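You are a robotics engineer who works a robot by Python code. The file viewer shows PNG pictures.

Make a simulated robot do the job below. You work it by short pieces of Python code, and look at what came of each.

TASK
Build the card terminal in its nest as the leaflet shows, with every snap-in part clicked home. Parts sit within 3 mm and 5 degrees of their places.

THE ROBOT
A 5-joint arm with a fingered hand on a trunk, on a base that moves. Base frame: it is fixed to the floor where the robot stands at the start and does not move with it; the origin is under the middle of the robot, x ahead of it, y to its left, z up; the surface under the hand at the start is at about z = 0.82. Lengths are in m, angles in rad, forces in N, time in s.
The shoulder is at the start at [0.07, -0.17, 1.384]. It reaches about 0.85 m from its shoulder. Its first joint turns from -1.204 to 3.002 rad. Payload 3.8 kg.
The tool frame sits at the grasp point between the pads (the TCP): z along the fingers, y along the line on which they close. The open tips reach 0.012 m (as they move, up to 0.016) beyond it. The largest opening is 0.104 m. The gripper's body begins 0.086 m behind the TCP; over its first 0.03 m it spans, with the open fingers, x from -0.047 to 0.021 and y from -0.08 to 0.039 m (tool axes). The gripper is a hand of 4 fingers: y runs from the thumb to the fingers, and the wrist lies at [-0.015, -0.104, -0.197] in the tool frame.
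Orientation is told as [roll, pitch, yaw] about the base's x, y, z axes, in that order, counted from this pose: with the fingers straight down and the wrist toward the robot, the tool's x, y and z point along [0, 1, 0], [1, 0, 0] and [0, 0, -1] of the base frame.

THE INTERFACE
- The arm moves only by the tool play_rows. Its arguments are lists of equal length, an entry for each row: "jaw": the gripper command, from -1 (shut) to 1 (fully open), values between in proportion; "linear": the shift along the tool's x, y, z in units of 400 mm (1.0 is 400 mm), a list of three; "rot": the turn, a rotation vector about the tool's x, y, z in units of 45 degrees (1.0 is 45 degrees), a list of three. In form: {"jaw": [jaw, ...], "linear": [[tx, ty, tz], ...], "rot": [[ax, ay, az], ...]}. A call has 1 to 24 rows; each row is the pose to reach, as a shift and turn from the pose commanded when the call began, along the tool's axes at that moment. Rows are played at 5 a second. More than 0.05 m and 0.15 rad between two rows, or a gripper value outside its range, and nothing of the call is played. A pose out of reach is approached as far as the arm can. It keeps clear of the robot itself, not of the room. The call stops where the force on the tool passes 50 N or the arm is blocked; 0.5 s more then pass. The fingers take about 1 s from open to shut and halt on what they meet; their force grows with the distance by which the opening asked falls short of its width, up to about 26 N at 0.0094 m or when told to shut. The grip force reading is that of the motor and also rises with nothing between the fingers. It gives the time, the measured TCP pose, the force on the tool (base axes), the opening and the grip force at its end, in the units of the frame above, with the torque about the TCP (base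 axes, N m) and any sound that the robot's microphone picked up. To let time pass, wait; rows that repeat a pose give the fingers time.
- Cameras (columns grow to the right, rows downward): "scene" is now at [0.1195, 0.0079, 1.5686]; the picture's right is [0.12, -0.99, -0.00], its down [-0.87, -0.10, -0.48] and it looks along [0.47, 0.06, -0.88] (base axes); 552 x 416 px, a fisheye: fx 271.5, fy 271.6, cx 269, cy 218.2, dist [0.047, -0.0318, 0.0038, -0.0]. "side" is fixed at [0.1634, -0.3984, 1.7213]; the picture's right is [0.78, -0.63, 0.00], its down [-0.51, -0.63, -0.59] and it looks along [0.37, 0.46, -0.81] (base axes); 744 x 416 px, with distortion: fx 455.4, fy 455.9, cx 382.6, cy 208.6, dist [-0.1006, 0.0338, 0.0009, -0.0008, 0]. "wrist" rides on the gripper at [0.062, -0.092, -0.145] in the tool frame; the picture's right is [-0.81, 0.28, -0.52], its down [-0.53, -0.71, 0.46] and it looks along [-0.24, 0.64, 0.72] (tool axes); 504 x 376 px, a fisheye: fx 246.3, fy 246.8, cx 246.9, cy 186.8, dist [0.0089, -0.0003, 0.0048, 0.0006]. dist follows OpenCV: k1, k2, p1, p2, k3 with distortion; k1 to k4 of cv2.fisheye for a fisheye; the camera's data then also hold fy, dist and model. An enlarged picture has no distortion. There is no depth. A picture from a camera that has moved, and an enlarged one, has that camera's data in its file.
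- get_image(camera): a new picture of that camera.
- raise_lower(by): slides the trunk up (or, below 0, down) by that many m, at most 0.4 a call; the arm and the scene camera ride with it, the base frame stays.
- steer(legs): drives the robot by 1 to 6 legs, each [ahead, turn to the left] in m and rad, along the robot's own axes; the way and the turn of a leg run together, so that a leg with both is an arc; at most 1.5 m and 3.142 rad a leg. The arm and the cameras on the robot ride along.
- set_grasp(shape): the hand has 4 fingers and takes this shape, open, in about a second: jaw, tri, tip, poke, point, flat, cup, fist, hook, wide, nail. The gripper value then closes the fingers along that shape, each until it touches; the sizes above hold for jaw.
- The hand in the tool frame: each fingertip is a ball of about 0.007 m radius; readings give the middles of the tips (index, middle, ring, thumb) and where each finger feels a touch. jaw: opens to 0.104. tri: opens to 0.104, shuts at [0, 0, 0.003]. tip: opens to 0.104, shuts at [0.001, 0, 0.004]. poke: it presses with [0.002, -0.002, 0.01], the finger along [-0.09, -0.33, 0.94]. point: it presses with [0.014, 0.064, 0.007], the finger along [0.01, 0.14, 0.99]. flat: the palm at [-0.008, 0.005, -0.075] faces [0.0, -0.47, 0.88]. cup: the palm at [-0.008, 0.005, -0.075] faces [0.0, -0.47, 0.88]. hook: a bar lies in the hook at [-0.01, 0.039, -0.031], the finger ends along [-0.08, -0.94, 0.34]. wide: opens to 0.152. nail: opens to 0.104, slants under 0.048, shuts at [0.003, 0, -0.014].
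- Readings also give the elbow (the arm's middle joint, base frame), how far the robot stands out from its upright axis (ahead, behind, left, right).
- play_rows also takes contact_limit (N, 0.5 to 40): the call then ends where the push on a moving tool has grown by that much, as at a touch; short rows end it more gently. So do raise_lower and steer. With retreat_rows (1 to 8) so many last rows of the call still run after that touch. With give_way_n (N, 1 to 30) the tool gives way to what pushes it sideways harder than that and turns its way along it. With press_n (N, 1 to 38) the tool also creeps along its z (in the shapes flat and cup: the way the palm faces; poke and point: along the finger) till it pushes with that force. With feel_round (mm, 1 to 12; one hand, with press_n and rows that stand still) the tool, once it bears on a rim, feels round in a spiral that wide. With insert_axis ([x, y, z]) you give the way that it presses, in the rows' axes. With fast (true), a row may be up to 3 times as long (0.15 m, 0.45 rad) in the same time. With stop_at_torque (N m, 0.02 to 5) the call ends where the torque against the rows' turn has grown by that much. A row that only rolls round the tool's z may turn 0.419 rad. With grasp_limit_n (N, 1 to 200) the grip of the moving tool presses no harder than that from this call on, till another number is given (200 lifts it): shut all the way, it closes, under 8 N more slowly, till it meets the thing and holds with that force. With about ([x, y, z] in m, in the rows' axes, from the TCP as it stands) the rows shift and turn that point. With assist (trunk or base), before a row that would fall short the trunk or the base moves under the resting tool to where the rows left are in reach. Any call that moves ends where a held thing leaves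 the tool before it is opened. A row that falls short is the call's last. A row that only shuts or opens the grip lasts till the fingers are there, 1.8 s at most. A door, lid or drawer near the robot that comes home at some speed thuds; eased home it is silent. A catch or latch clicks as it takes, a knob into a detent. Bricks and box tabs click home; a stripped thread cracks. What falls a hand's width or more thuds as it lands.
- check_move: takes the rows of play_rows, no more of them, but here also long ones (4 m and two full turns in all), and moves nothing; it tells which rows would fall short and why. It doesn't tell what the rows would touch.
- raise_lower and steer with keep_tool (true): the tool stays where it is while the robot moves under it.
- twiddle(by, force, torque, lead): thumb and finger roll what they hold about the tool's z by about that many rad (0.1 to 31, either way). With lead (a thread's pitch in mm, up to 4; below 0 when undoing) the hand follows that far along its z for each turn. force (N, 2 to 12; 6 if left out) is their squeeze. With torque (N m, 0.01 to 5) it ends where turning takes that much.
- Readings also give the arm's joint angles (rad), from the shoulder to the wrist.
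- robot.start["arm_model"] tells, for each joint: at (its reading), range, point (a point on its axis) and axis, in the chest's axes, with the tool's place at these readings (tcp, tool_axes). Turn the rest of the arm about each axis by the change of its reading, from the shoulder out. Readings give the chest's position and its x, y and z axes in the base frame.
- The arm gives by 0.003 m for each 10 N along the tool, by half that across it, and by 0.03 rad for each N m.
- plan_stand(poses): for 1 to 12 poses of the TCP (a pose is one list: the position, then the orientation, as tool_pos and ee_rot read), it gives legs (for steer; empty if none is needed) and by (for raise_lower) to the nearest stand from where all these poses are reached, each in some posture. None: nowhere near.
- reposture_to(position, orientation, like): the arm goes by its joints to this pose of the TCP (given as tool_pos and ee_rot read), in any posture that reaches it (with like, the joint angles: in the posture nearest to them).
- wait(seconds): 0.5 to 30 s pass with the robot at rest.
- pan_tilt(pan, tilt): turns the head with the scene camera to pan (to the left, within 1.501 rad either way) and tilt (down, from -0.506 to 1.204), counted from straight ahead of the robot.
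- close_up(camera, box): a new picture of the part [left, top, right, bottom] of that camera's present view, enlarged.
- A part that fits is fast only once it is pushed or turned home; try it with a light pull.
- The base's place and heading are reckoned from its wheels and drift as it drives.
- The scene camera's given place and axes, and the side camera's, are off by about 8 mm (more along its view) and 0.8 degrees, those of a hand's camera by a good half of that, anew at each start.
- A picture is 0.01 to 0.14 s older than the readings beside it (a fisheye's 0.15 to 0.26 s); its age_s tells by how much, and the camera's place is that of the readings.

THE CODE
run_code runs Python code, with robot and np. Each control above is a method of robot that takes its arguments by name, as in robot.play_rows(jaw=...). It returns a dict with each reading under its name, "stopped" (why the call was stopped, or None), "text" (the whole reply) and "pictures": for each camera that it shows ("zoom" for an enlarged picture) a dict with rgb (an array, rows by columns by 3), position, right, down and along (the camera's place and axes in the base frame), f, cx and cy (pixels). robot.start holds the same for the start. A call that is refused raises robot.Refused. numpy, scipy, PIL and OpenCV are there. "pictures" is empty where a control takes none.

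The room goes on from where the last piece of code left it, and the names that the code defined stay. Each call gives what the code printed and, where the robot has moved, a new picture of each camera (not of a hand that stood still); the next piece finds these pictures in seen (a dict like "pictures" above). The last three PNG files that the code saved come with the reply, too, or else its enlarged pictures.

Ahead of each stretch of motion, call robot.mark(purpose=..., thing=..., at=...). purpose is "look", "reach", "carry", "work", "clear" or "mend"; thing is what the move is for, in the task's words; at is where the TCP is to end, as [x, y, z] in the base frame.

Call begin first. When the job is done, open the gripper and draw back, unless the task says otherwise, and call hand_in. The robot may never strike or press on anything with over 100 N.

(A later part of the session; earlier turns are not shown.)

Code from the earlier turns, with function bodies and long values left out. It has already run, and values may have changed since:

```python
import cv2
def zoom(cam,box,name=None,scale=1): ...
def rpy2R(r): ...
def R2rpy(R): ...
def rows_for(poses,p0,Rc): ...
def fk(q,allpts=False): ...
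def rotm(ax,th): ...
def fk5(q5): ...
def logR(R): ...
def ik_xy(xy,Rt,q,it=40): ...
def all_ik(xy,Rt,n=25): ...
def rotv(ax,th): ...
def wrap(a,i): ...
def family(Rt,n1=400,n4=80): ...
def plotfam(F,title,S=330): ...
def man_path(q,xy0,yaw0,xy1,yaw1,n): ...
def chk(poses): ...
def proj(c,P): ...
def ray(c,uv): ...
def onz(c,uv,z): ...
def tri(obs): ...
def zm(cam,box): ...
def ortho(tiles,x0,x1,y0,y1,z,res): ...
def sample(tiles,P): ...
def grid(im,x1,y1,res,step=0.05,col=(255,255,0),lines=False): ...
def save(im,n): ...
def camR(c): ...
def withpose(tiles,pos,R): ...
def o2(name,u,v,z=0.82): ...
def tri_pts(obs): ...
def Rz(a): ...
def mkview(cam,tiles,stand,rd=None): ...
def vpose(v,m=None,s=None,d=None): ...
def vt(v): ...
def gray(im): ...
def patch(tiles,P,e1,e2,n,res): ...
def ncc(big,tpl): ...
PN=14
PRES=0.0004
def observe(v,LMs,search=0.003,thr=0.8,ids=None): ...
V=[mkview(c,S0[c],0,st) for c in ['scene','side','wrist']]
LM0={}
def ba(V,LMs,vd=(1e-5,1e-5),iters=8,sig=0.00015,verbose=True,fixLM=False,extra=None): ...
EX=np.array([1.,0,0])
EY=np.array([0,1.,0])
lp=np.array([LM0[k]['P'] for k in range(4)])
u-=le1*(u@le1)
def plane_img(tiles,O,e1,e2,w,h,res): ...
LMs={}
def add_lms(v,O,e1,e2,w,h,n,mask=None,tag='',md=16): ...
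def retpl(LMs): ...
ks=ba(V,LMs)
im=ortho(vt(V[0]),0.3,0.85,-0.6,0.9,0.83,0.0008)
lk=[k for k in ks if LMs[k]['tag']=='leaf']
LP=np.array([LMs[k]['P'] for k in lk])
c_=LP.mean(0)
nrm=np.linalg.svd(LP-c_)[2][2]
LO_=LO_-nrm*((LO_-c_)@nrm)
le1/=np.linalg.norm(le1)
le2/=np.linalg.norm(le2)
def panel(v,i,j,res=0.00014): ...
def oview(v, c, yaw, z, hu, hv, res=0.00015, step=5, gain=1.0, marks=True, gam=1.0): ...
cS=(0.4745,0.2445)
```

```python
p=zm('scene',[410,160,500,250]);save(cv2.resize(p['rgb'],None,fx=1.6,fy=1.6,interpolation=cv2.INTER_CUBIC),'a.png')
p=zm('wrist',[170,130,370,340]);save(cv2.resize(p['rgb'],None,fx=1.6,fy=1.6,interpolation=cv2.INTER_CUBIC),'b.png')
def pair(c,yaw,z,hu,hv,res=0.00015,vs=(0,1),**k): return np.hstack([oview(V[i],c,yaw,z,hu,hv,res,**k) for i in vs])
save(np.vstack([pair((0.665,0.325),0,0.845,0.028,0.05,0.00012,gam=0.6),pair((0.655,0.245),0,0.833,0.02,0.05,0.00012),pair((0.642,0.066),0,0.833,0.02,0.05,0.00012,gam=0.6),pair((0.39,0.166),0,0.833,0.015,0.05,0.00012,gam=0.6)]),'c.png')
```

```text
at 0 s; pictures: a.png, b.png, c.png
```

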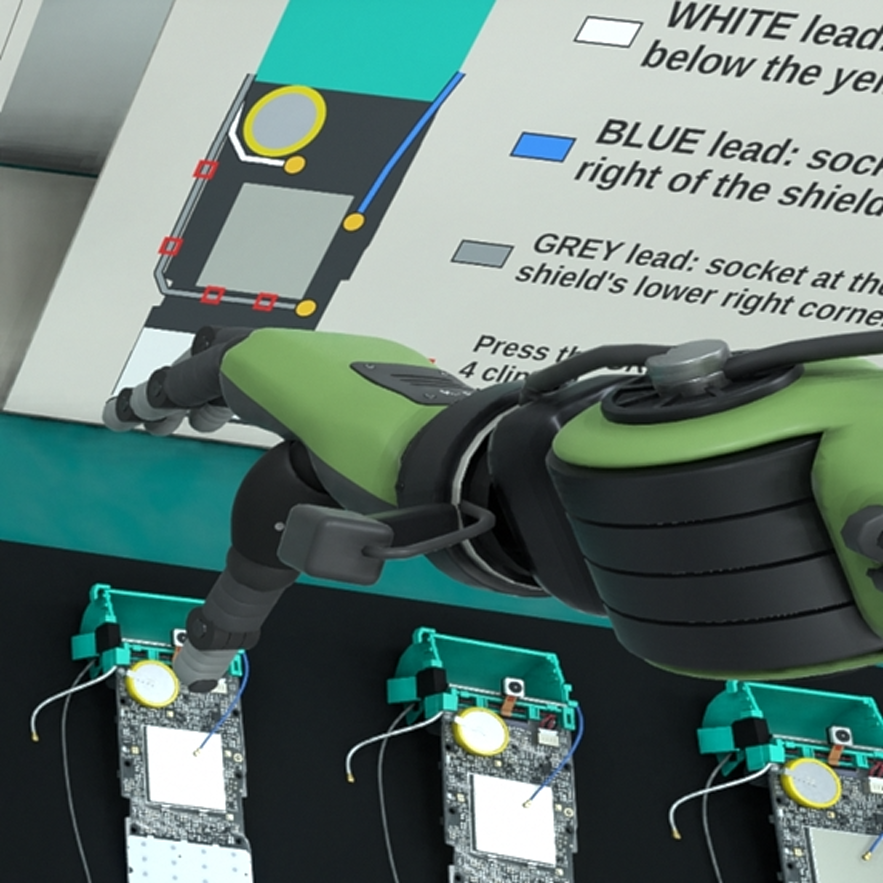

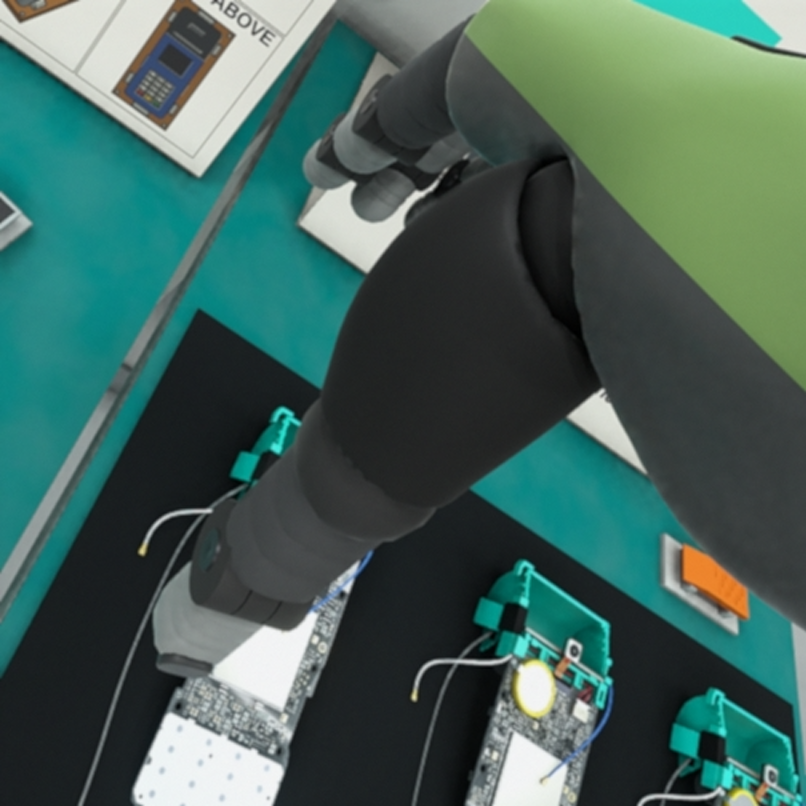

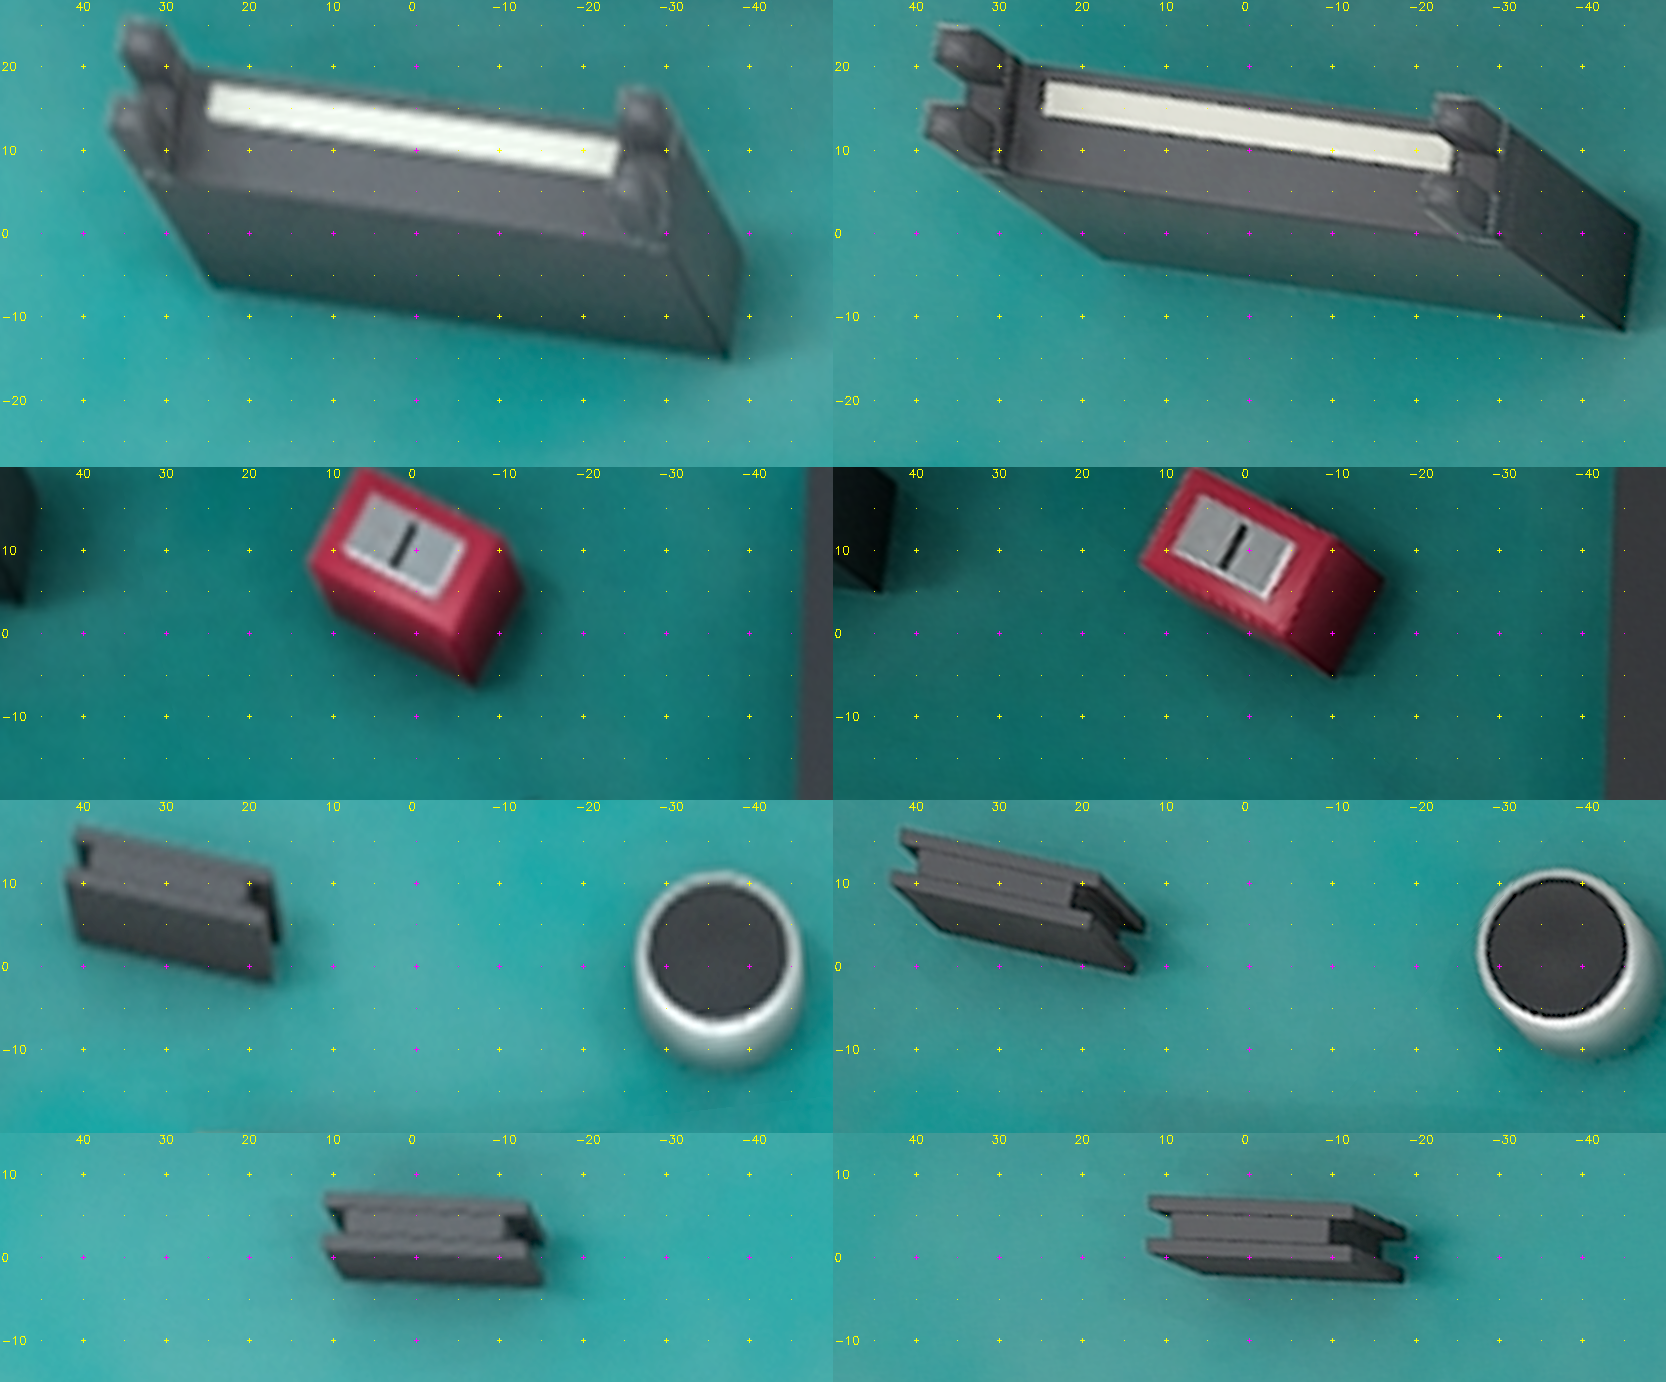

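```python
save(np.vstack([pair((0.392,-0.188),np.radians(-17),0.842,0.026,0.042,0.00014,vs=(0,1,2)),pair((0.393,-0.292),np.radians(5),0.833,0.024,0.042,0.00014,vs=(0,1,2)),pair((0.403,-0.08),np.radians(1),0.842,0.028,0.042,0.00014,vs=(0,1,2))]),'a.png')
save(np.vstack([pair((0.603,0.305),np.radians(-3),0.838,0.04,0.1,0.00014,vs=(i,)) for i in (0,1)]),'b.png')
save(np.vstack([pair((0.636,0.168),np.pi/2,0.840,0.04,0.05,0.00017,vs=(0,1,2),gam=0.6),pair((0.765,0.122),np.radians(194),0.832,0.075,0.05,0.00017,vs=(0,1,2),gam=0.8)]),'c.png')
```

```text
at 0 s; pictures: a.png, b.png, c.png
```

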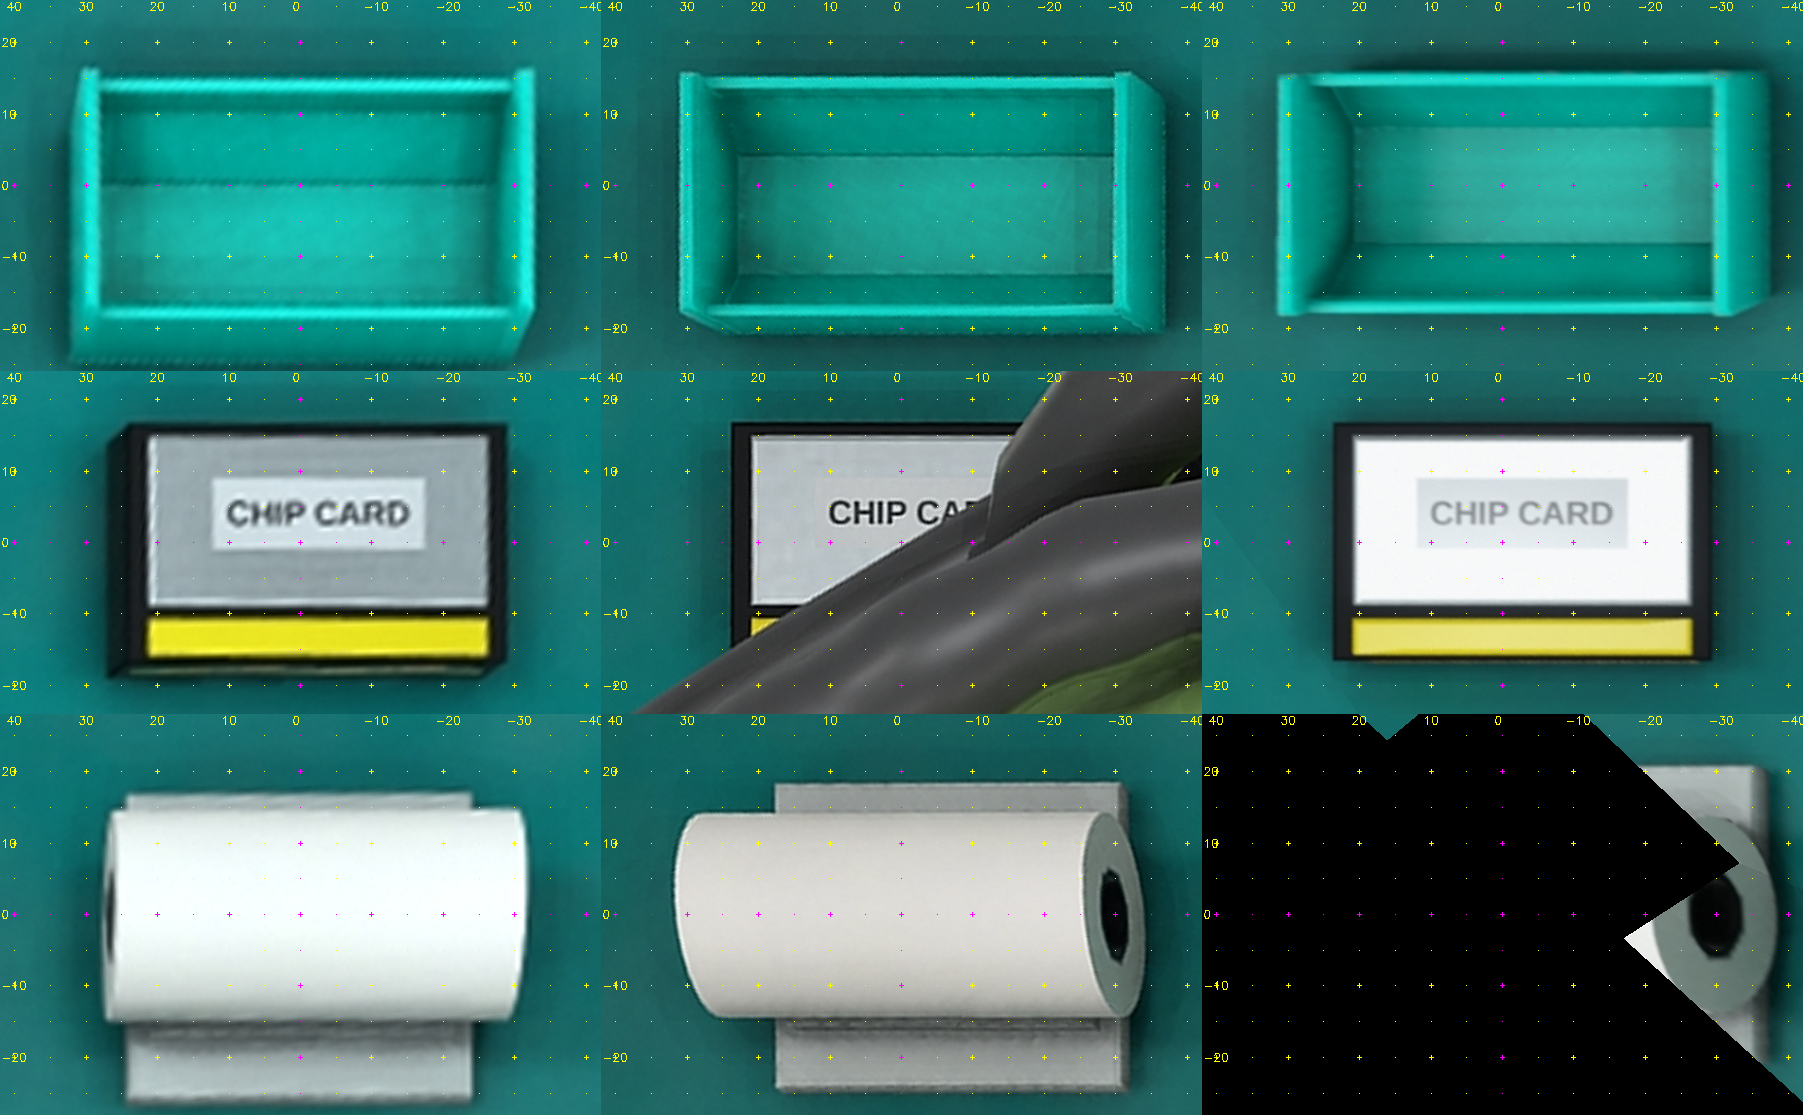

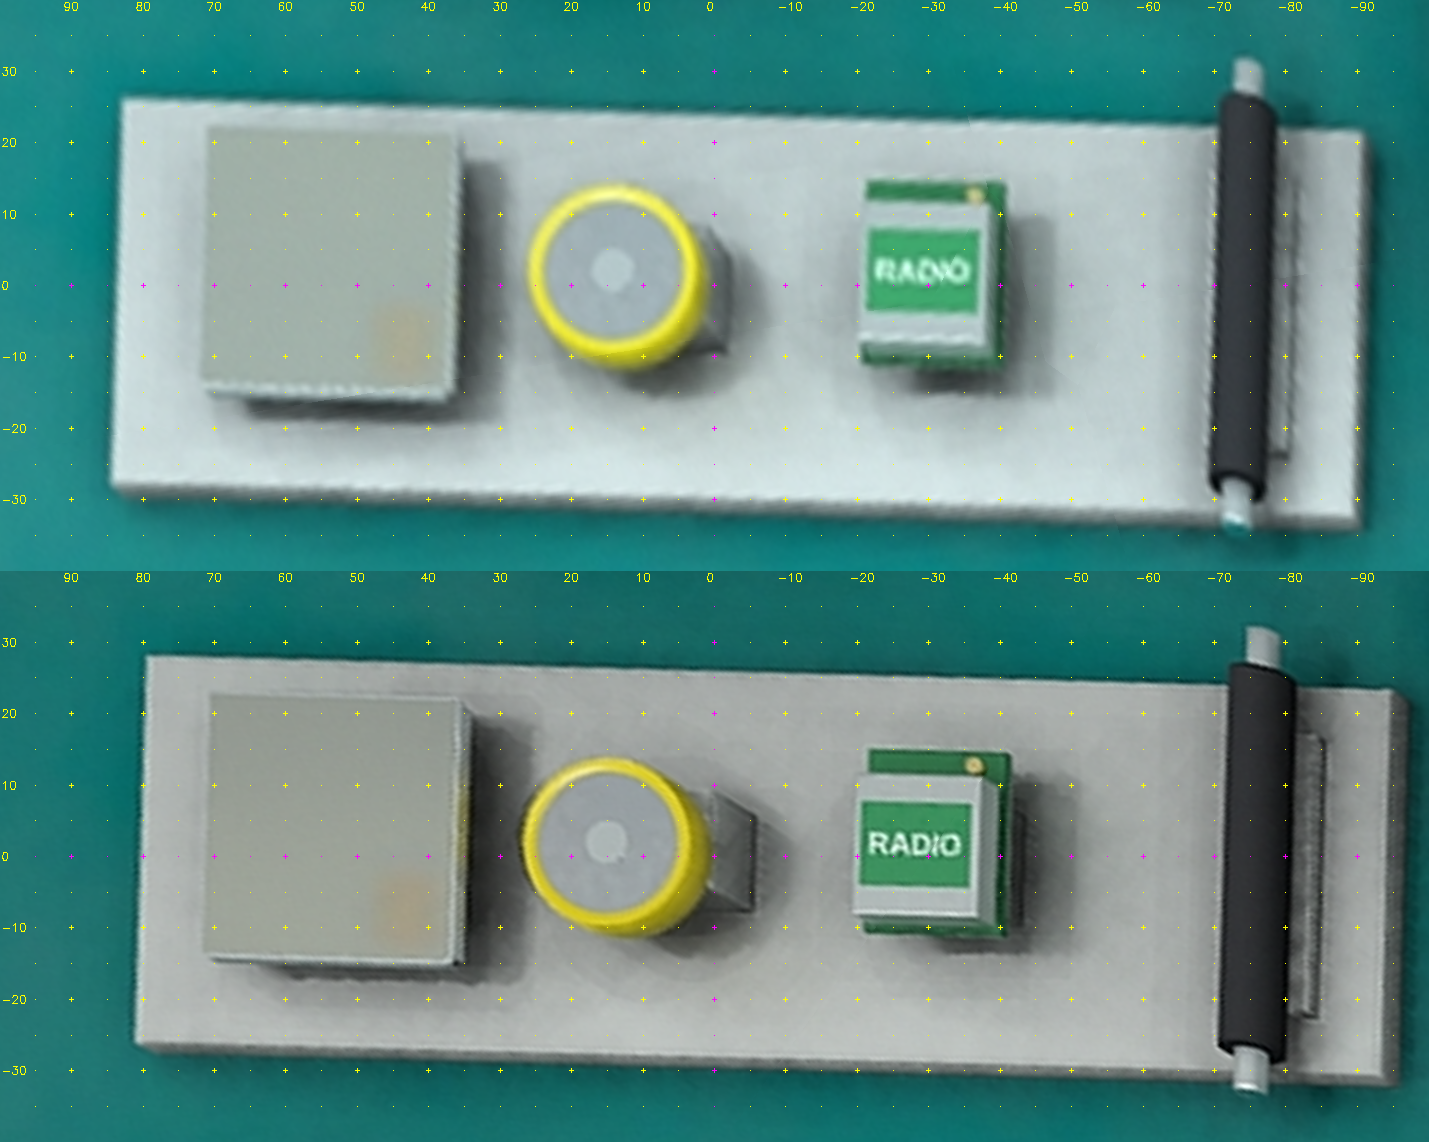

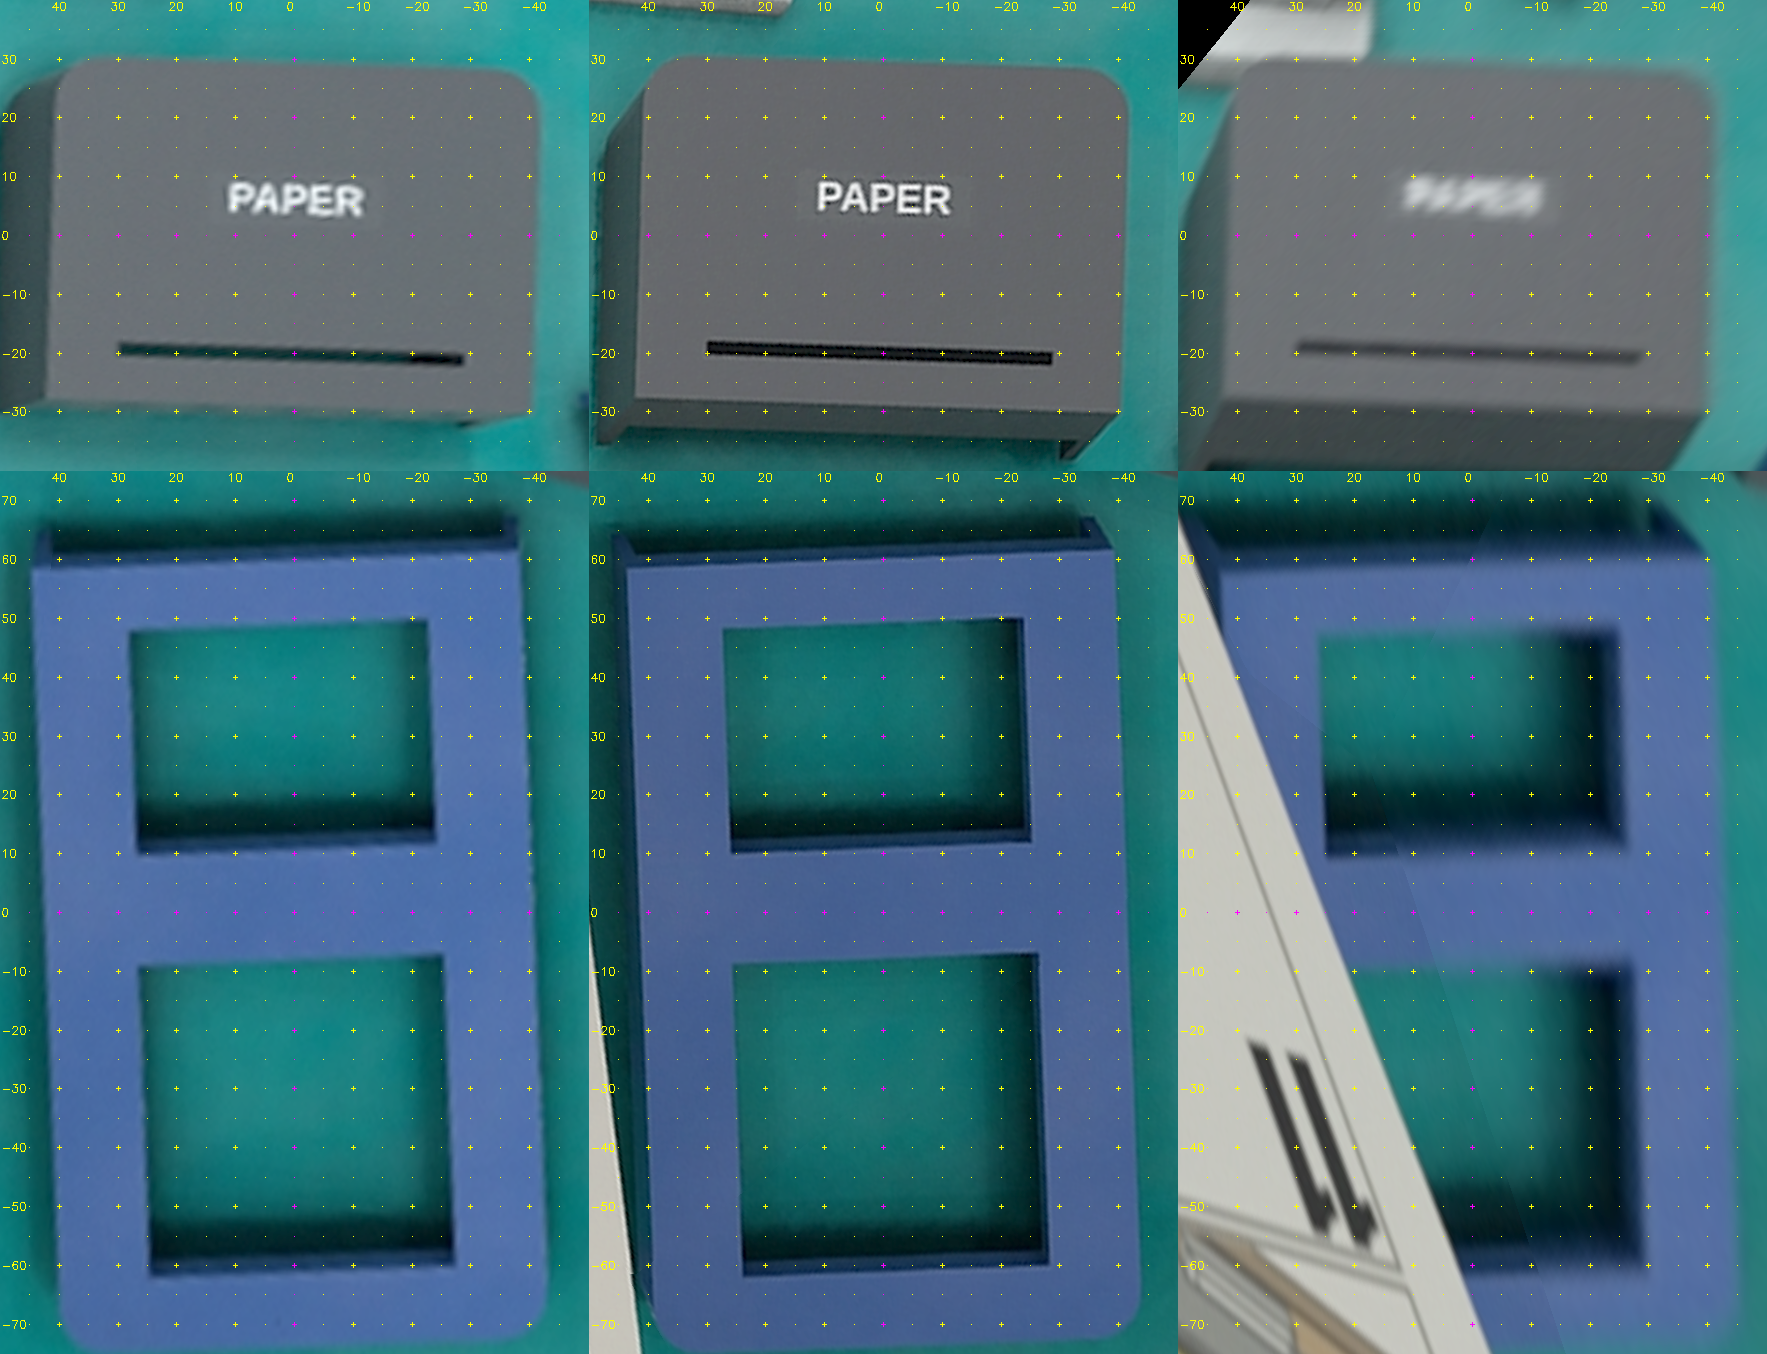

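```python
save(np.vstack([pair((0.565,-0.100),np.radians(-14),0.8368,0.068,0.036,0.00012,vs=(0,1,2))]),'a.png')
save(np.vstack([pair((0.542,-0.183),np.radians(-14),0.8372,0.07,0.045,0.00015,vs=(0,1,2)),pair((0.555,-0.274),np.radians(-14),0.8405,0.028,0.045,0.00015,vs=(0,1,2))]),'b.png')
save(np.vstack([pair((0.484,-0.25),np.radians(-14),0.837,0.035,0.04,0.00014,vs=(0,1,2),gam=0.7),pair((0.484,-0.25),np.radians(-14),0.846,0.035,0.04,0.00014,vs=(0,1,2),gam=0.7)]),'c.png')
```

```text
at 0 s; pictures: a.png, b.png, c.png
```

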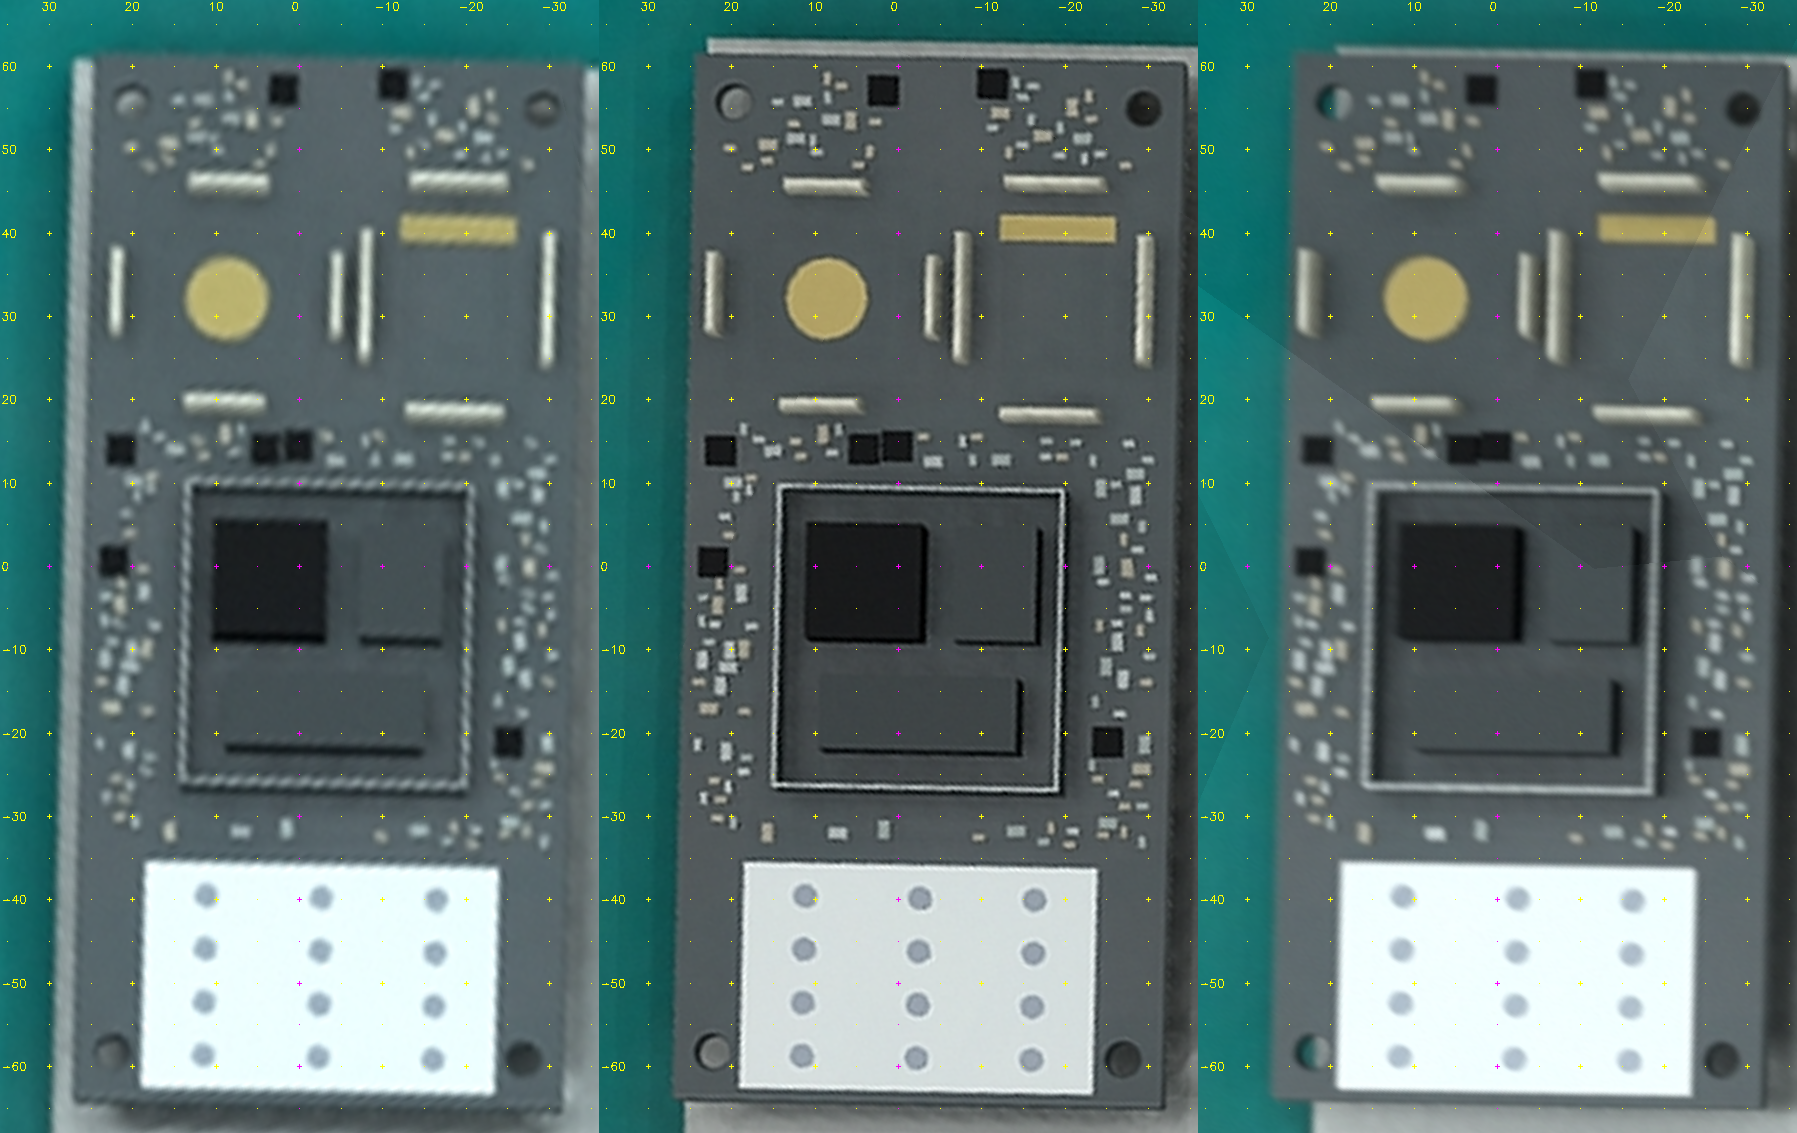

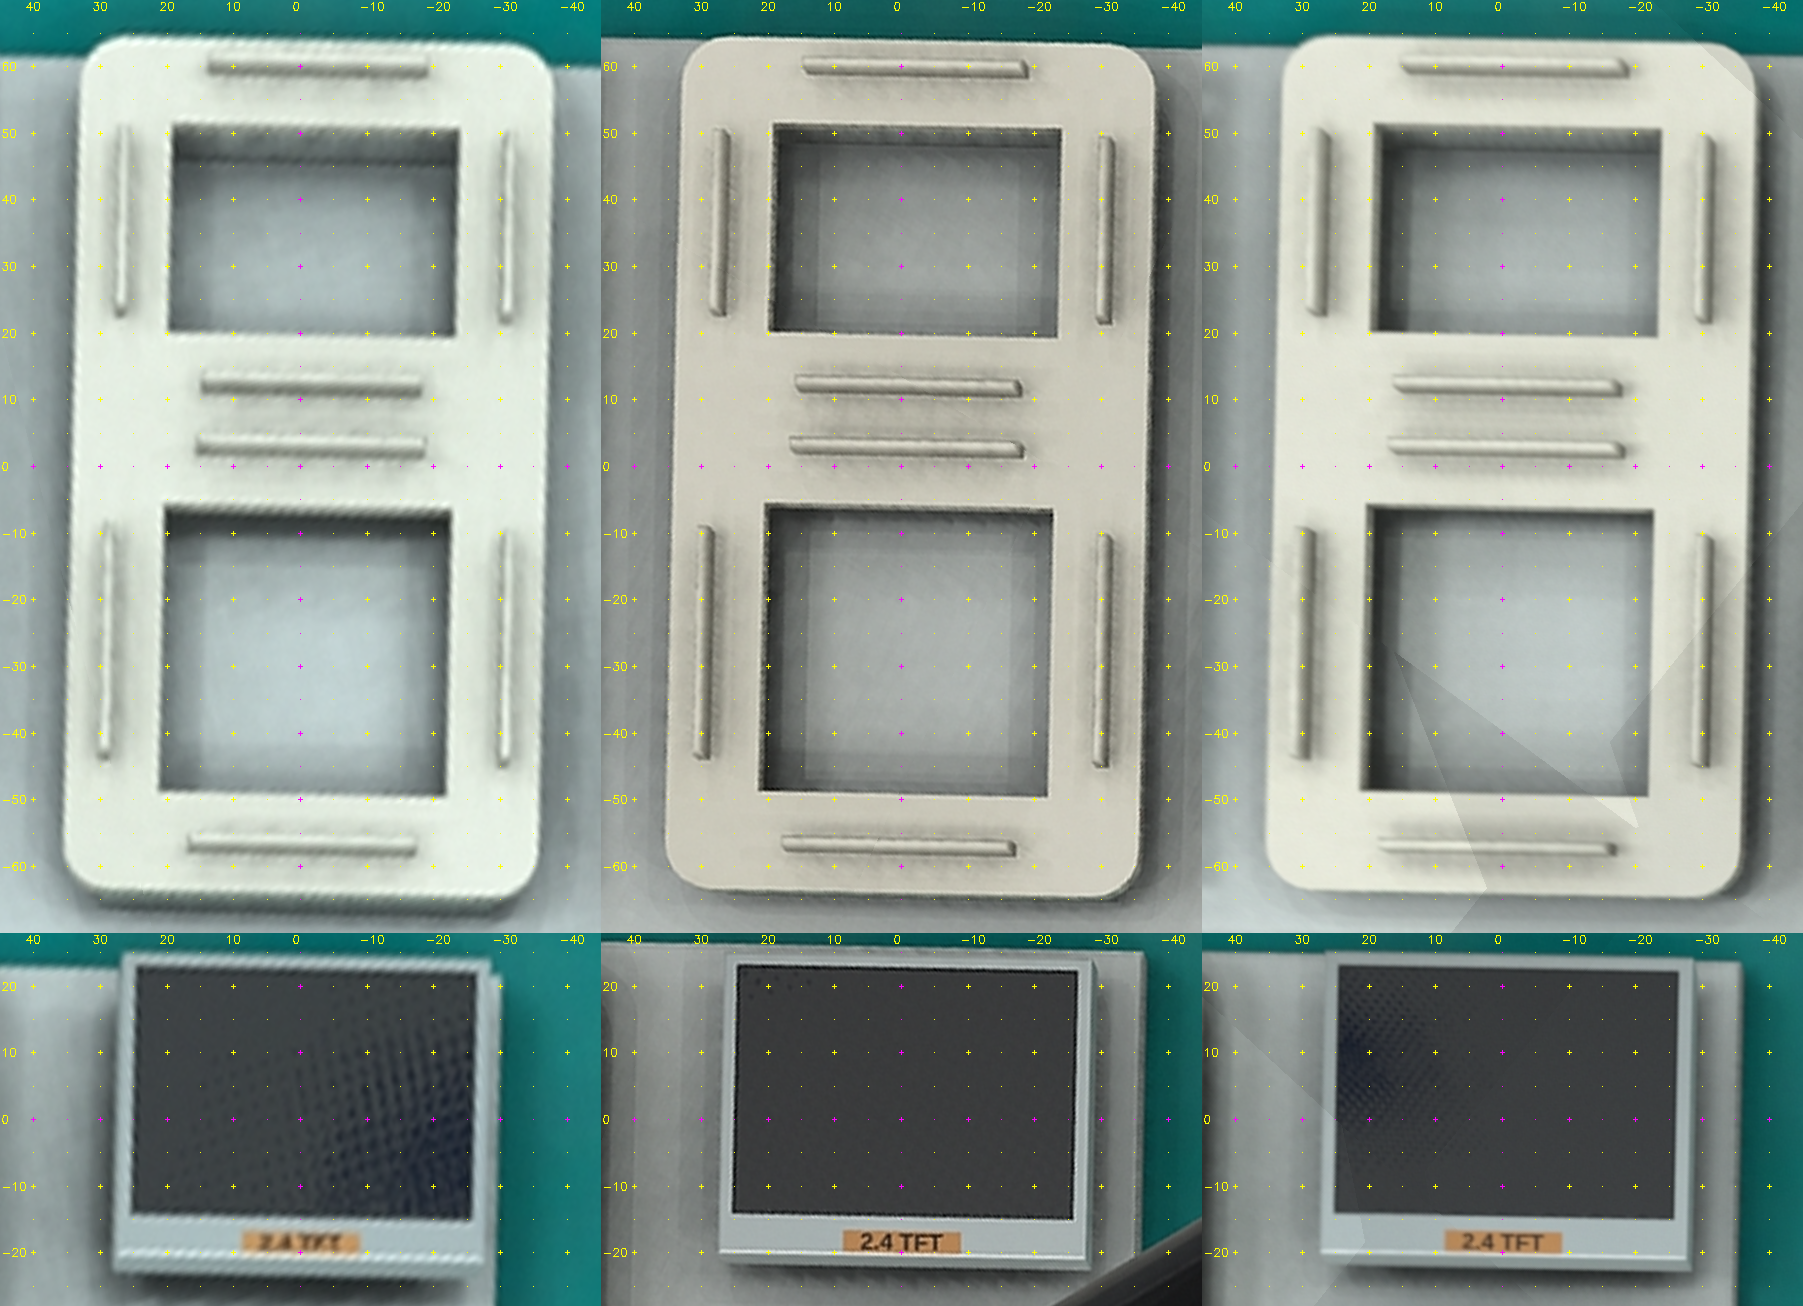

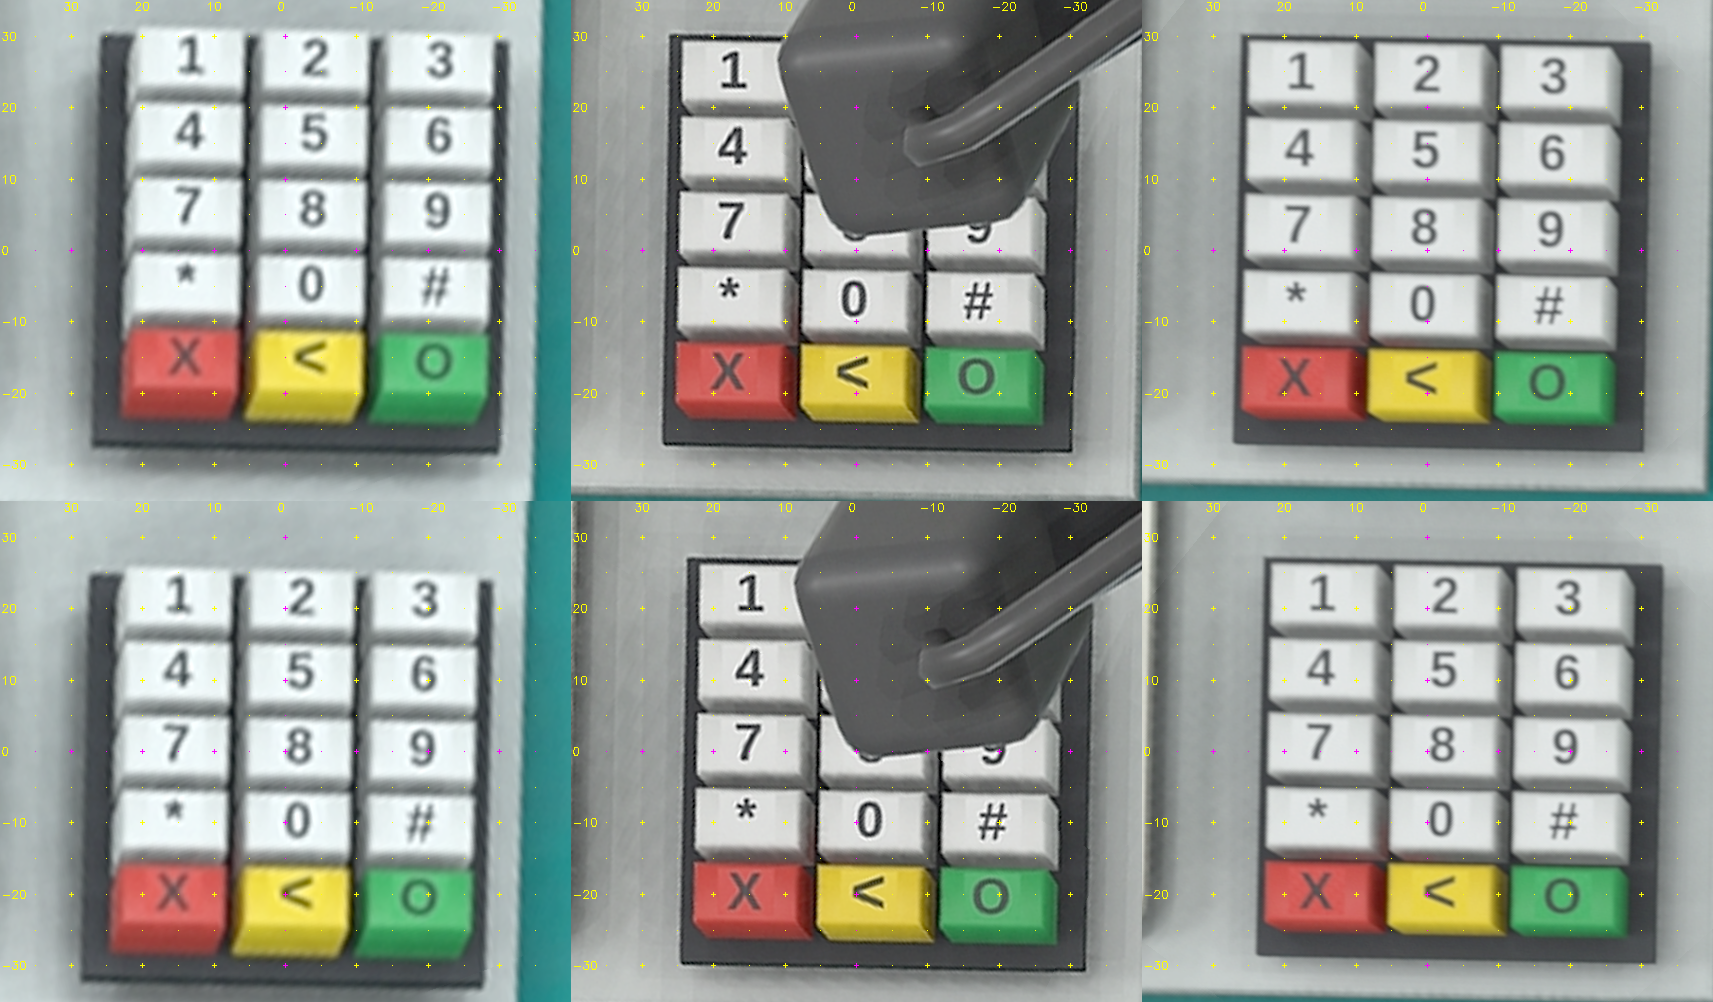

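```python
save(pair((0.51,0.0445),np.radians(-3.3),0.833,0.112,0.062,0.00016,vs=(0,1)),'a.png')
save(pair((0.52,0.381),np.radians(182),0.8355,0.035,0.03,0.00012,vs=(0,1)),'b.png')
save(np.hstack([cv2.resize(zm('scene',[130,230,420,400])['rgb'],(800,800)),cv2.resize(zm('wrist',[0,250,120,376])['rgb'],(800,800))]),'c.png')
```

```text
at 0 s; pictures: a.png, b.png, c.png
```

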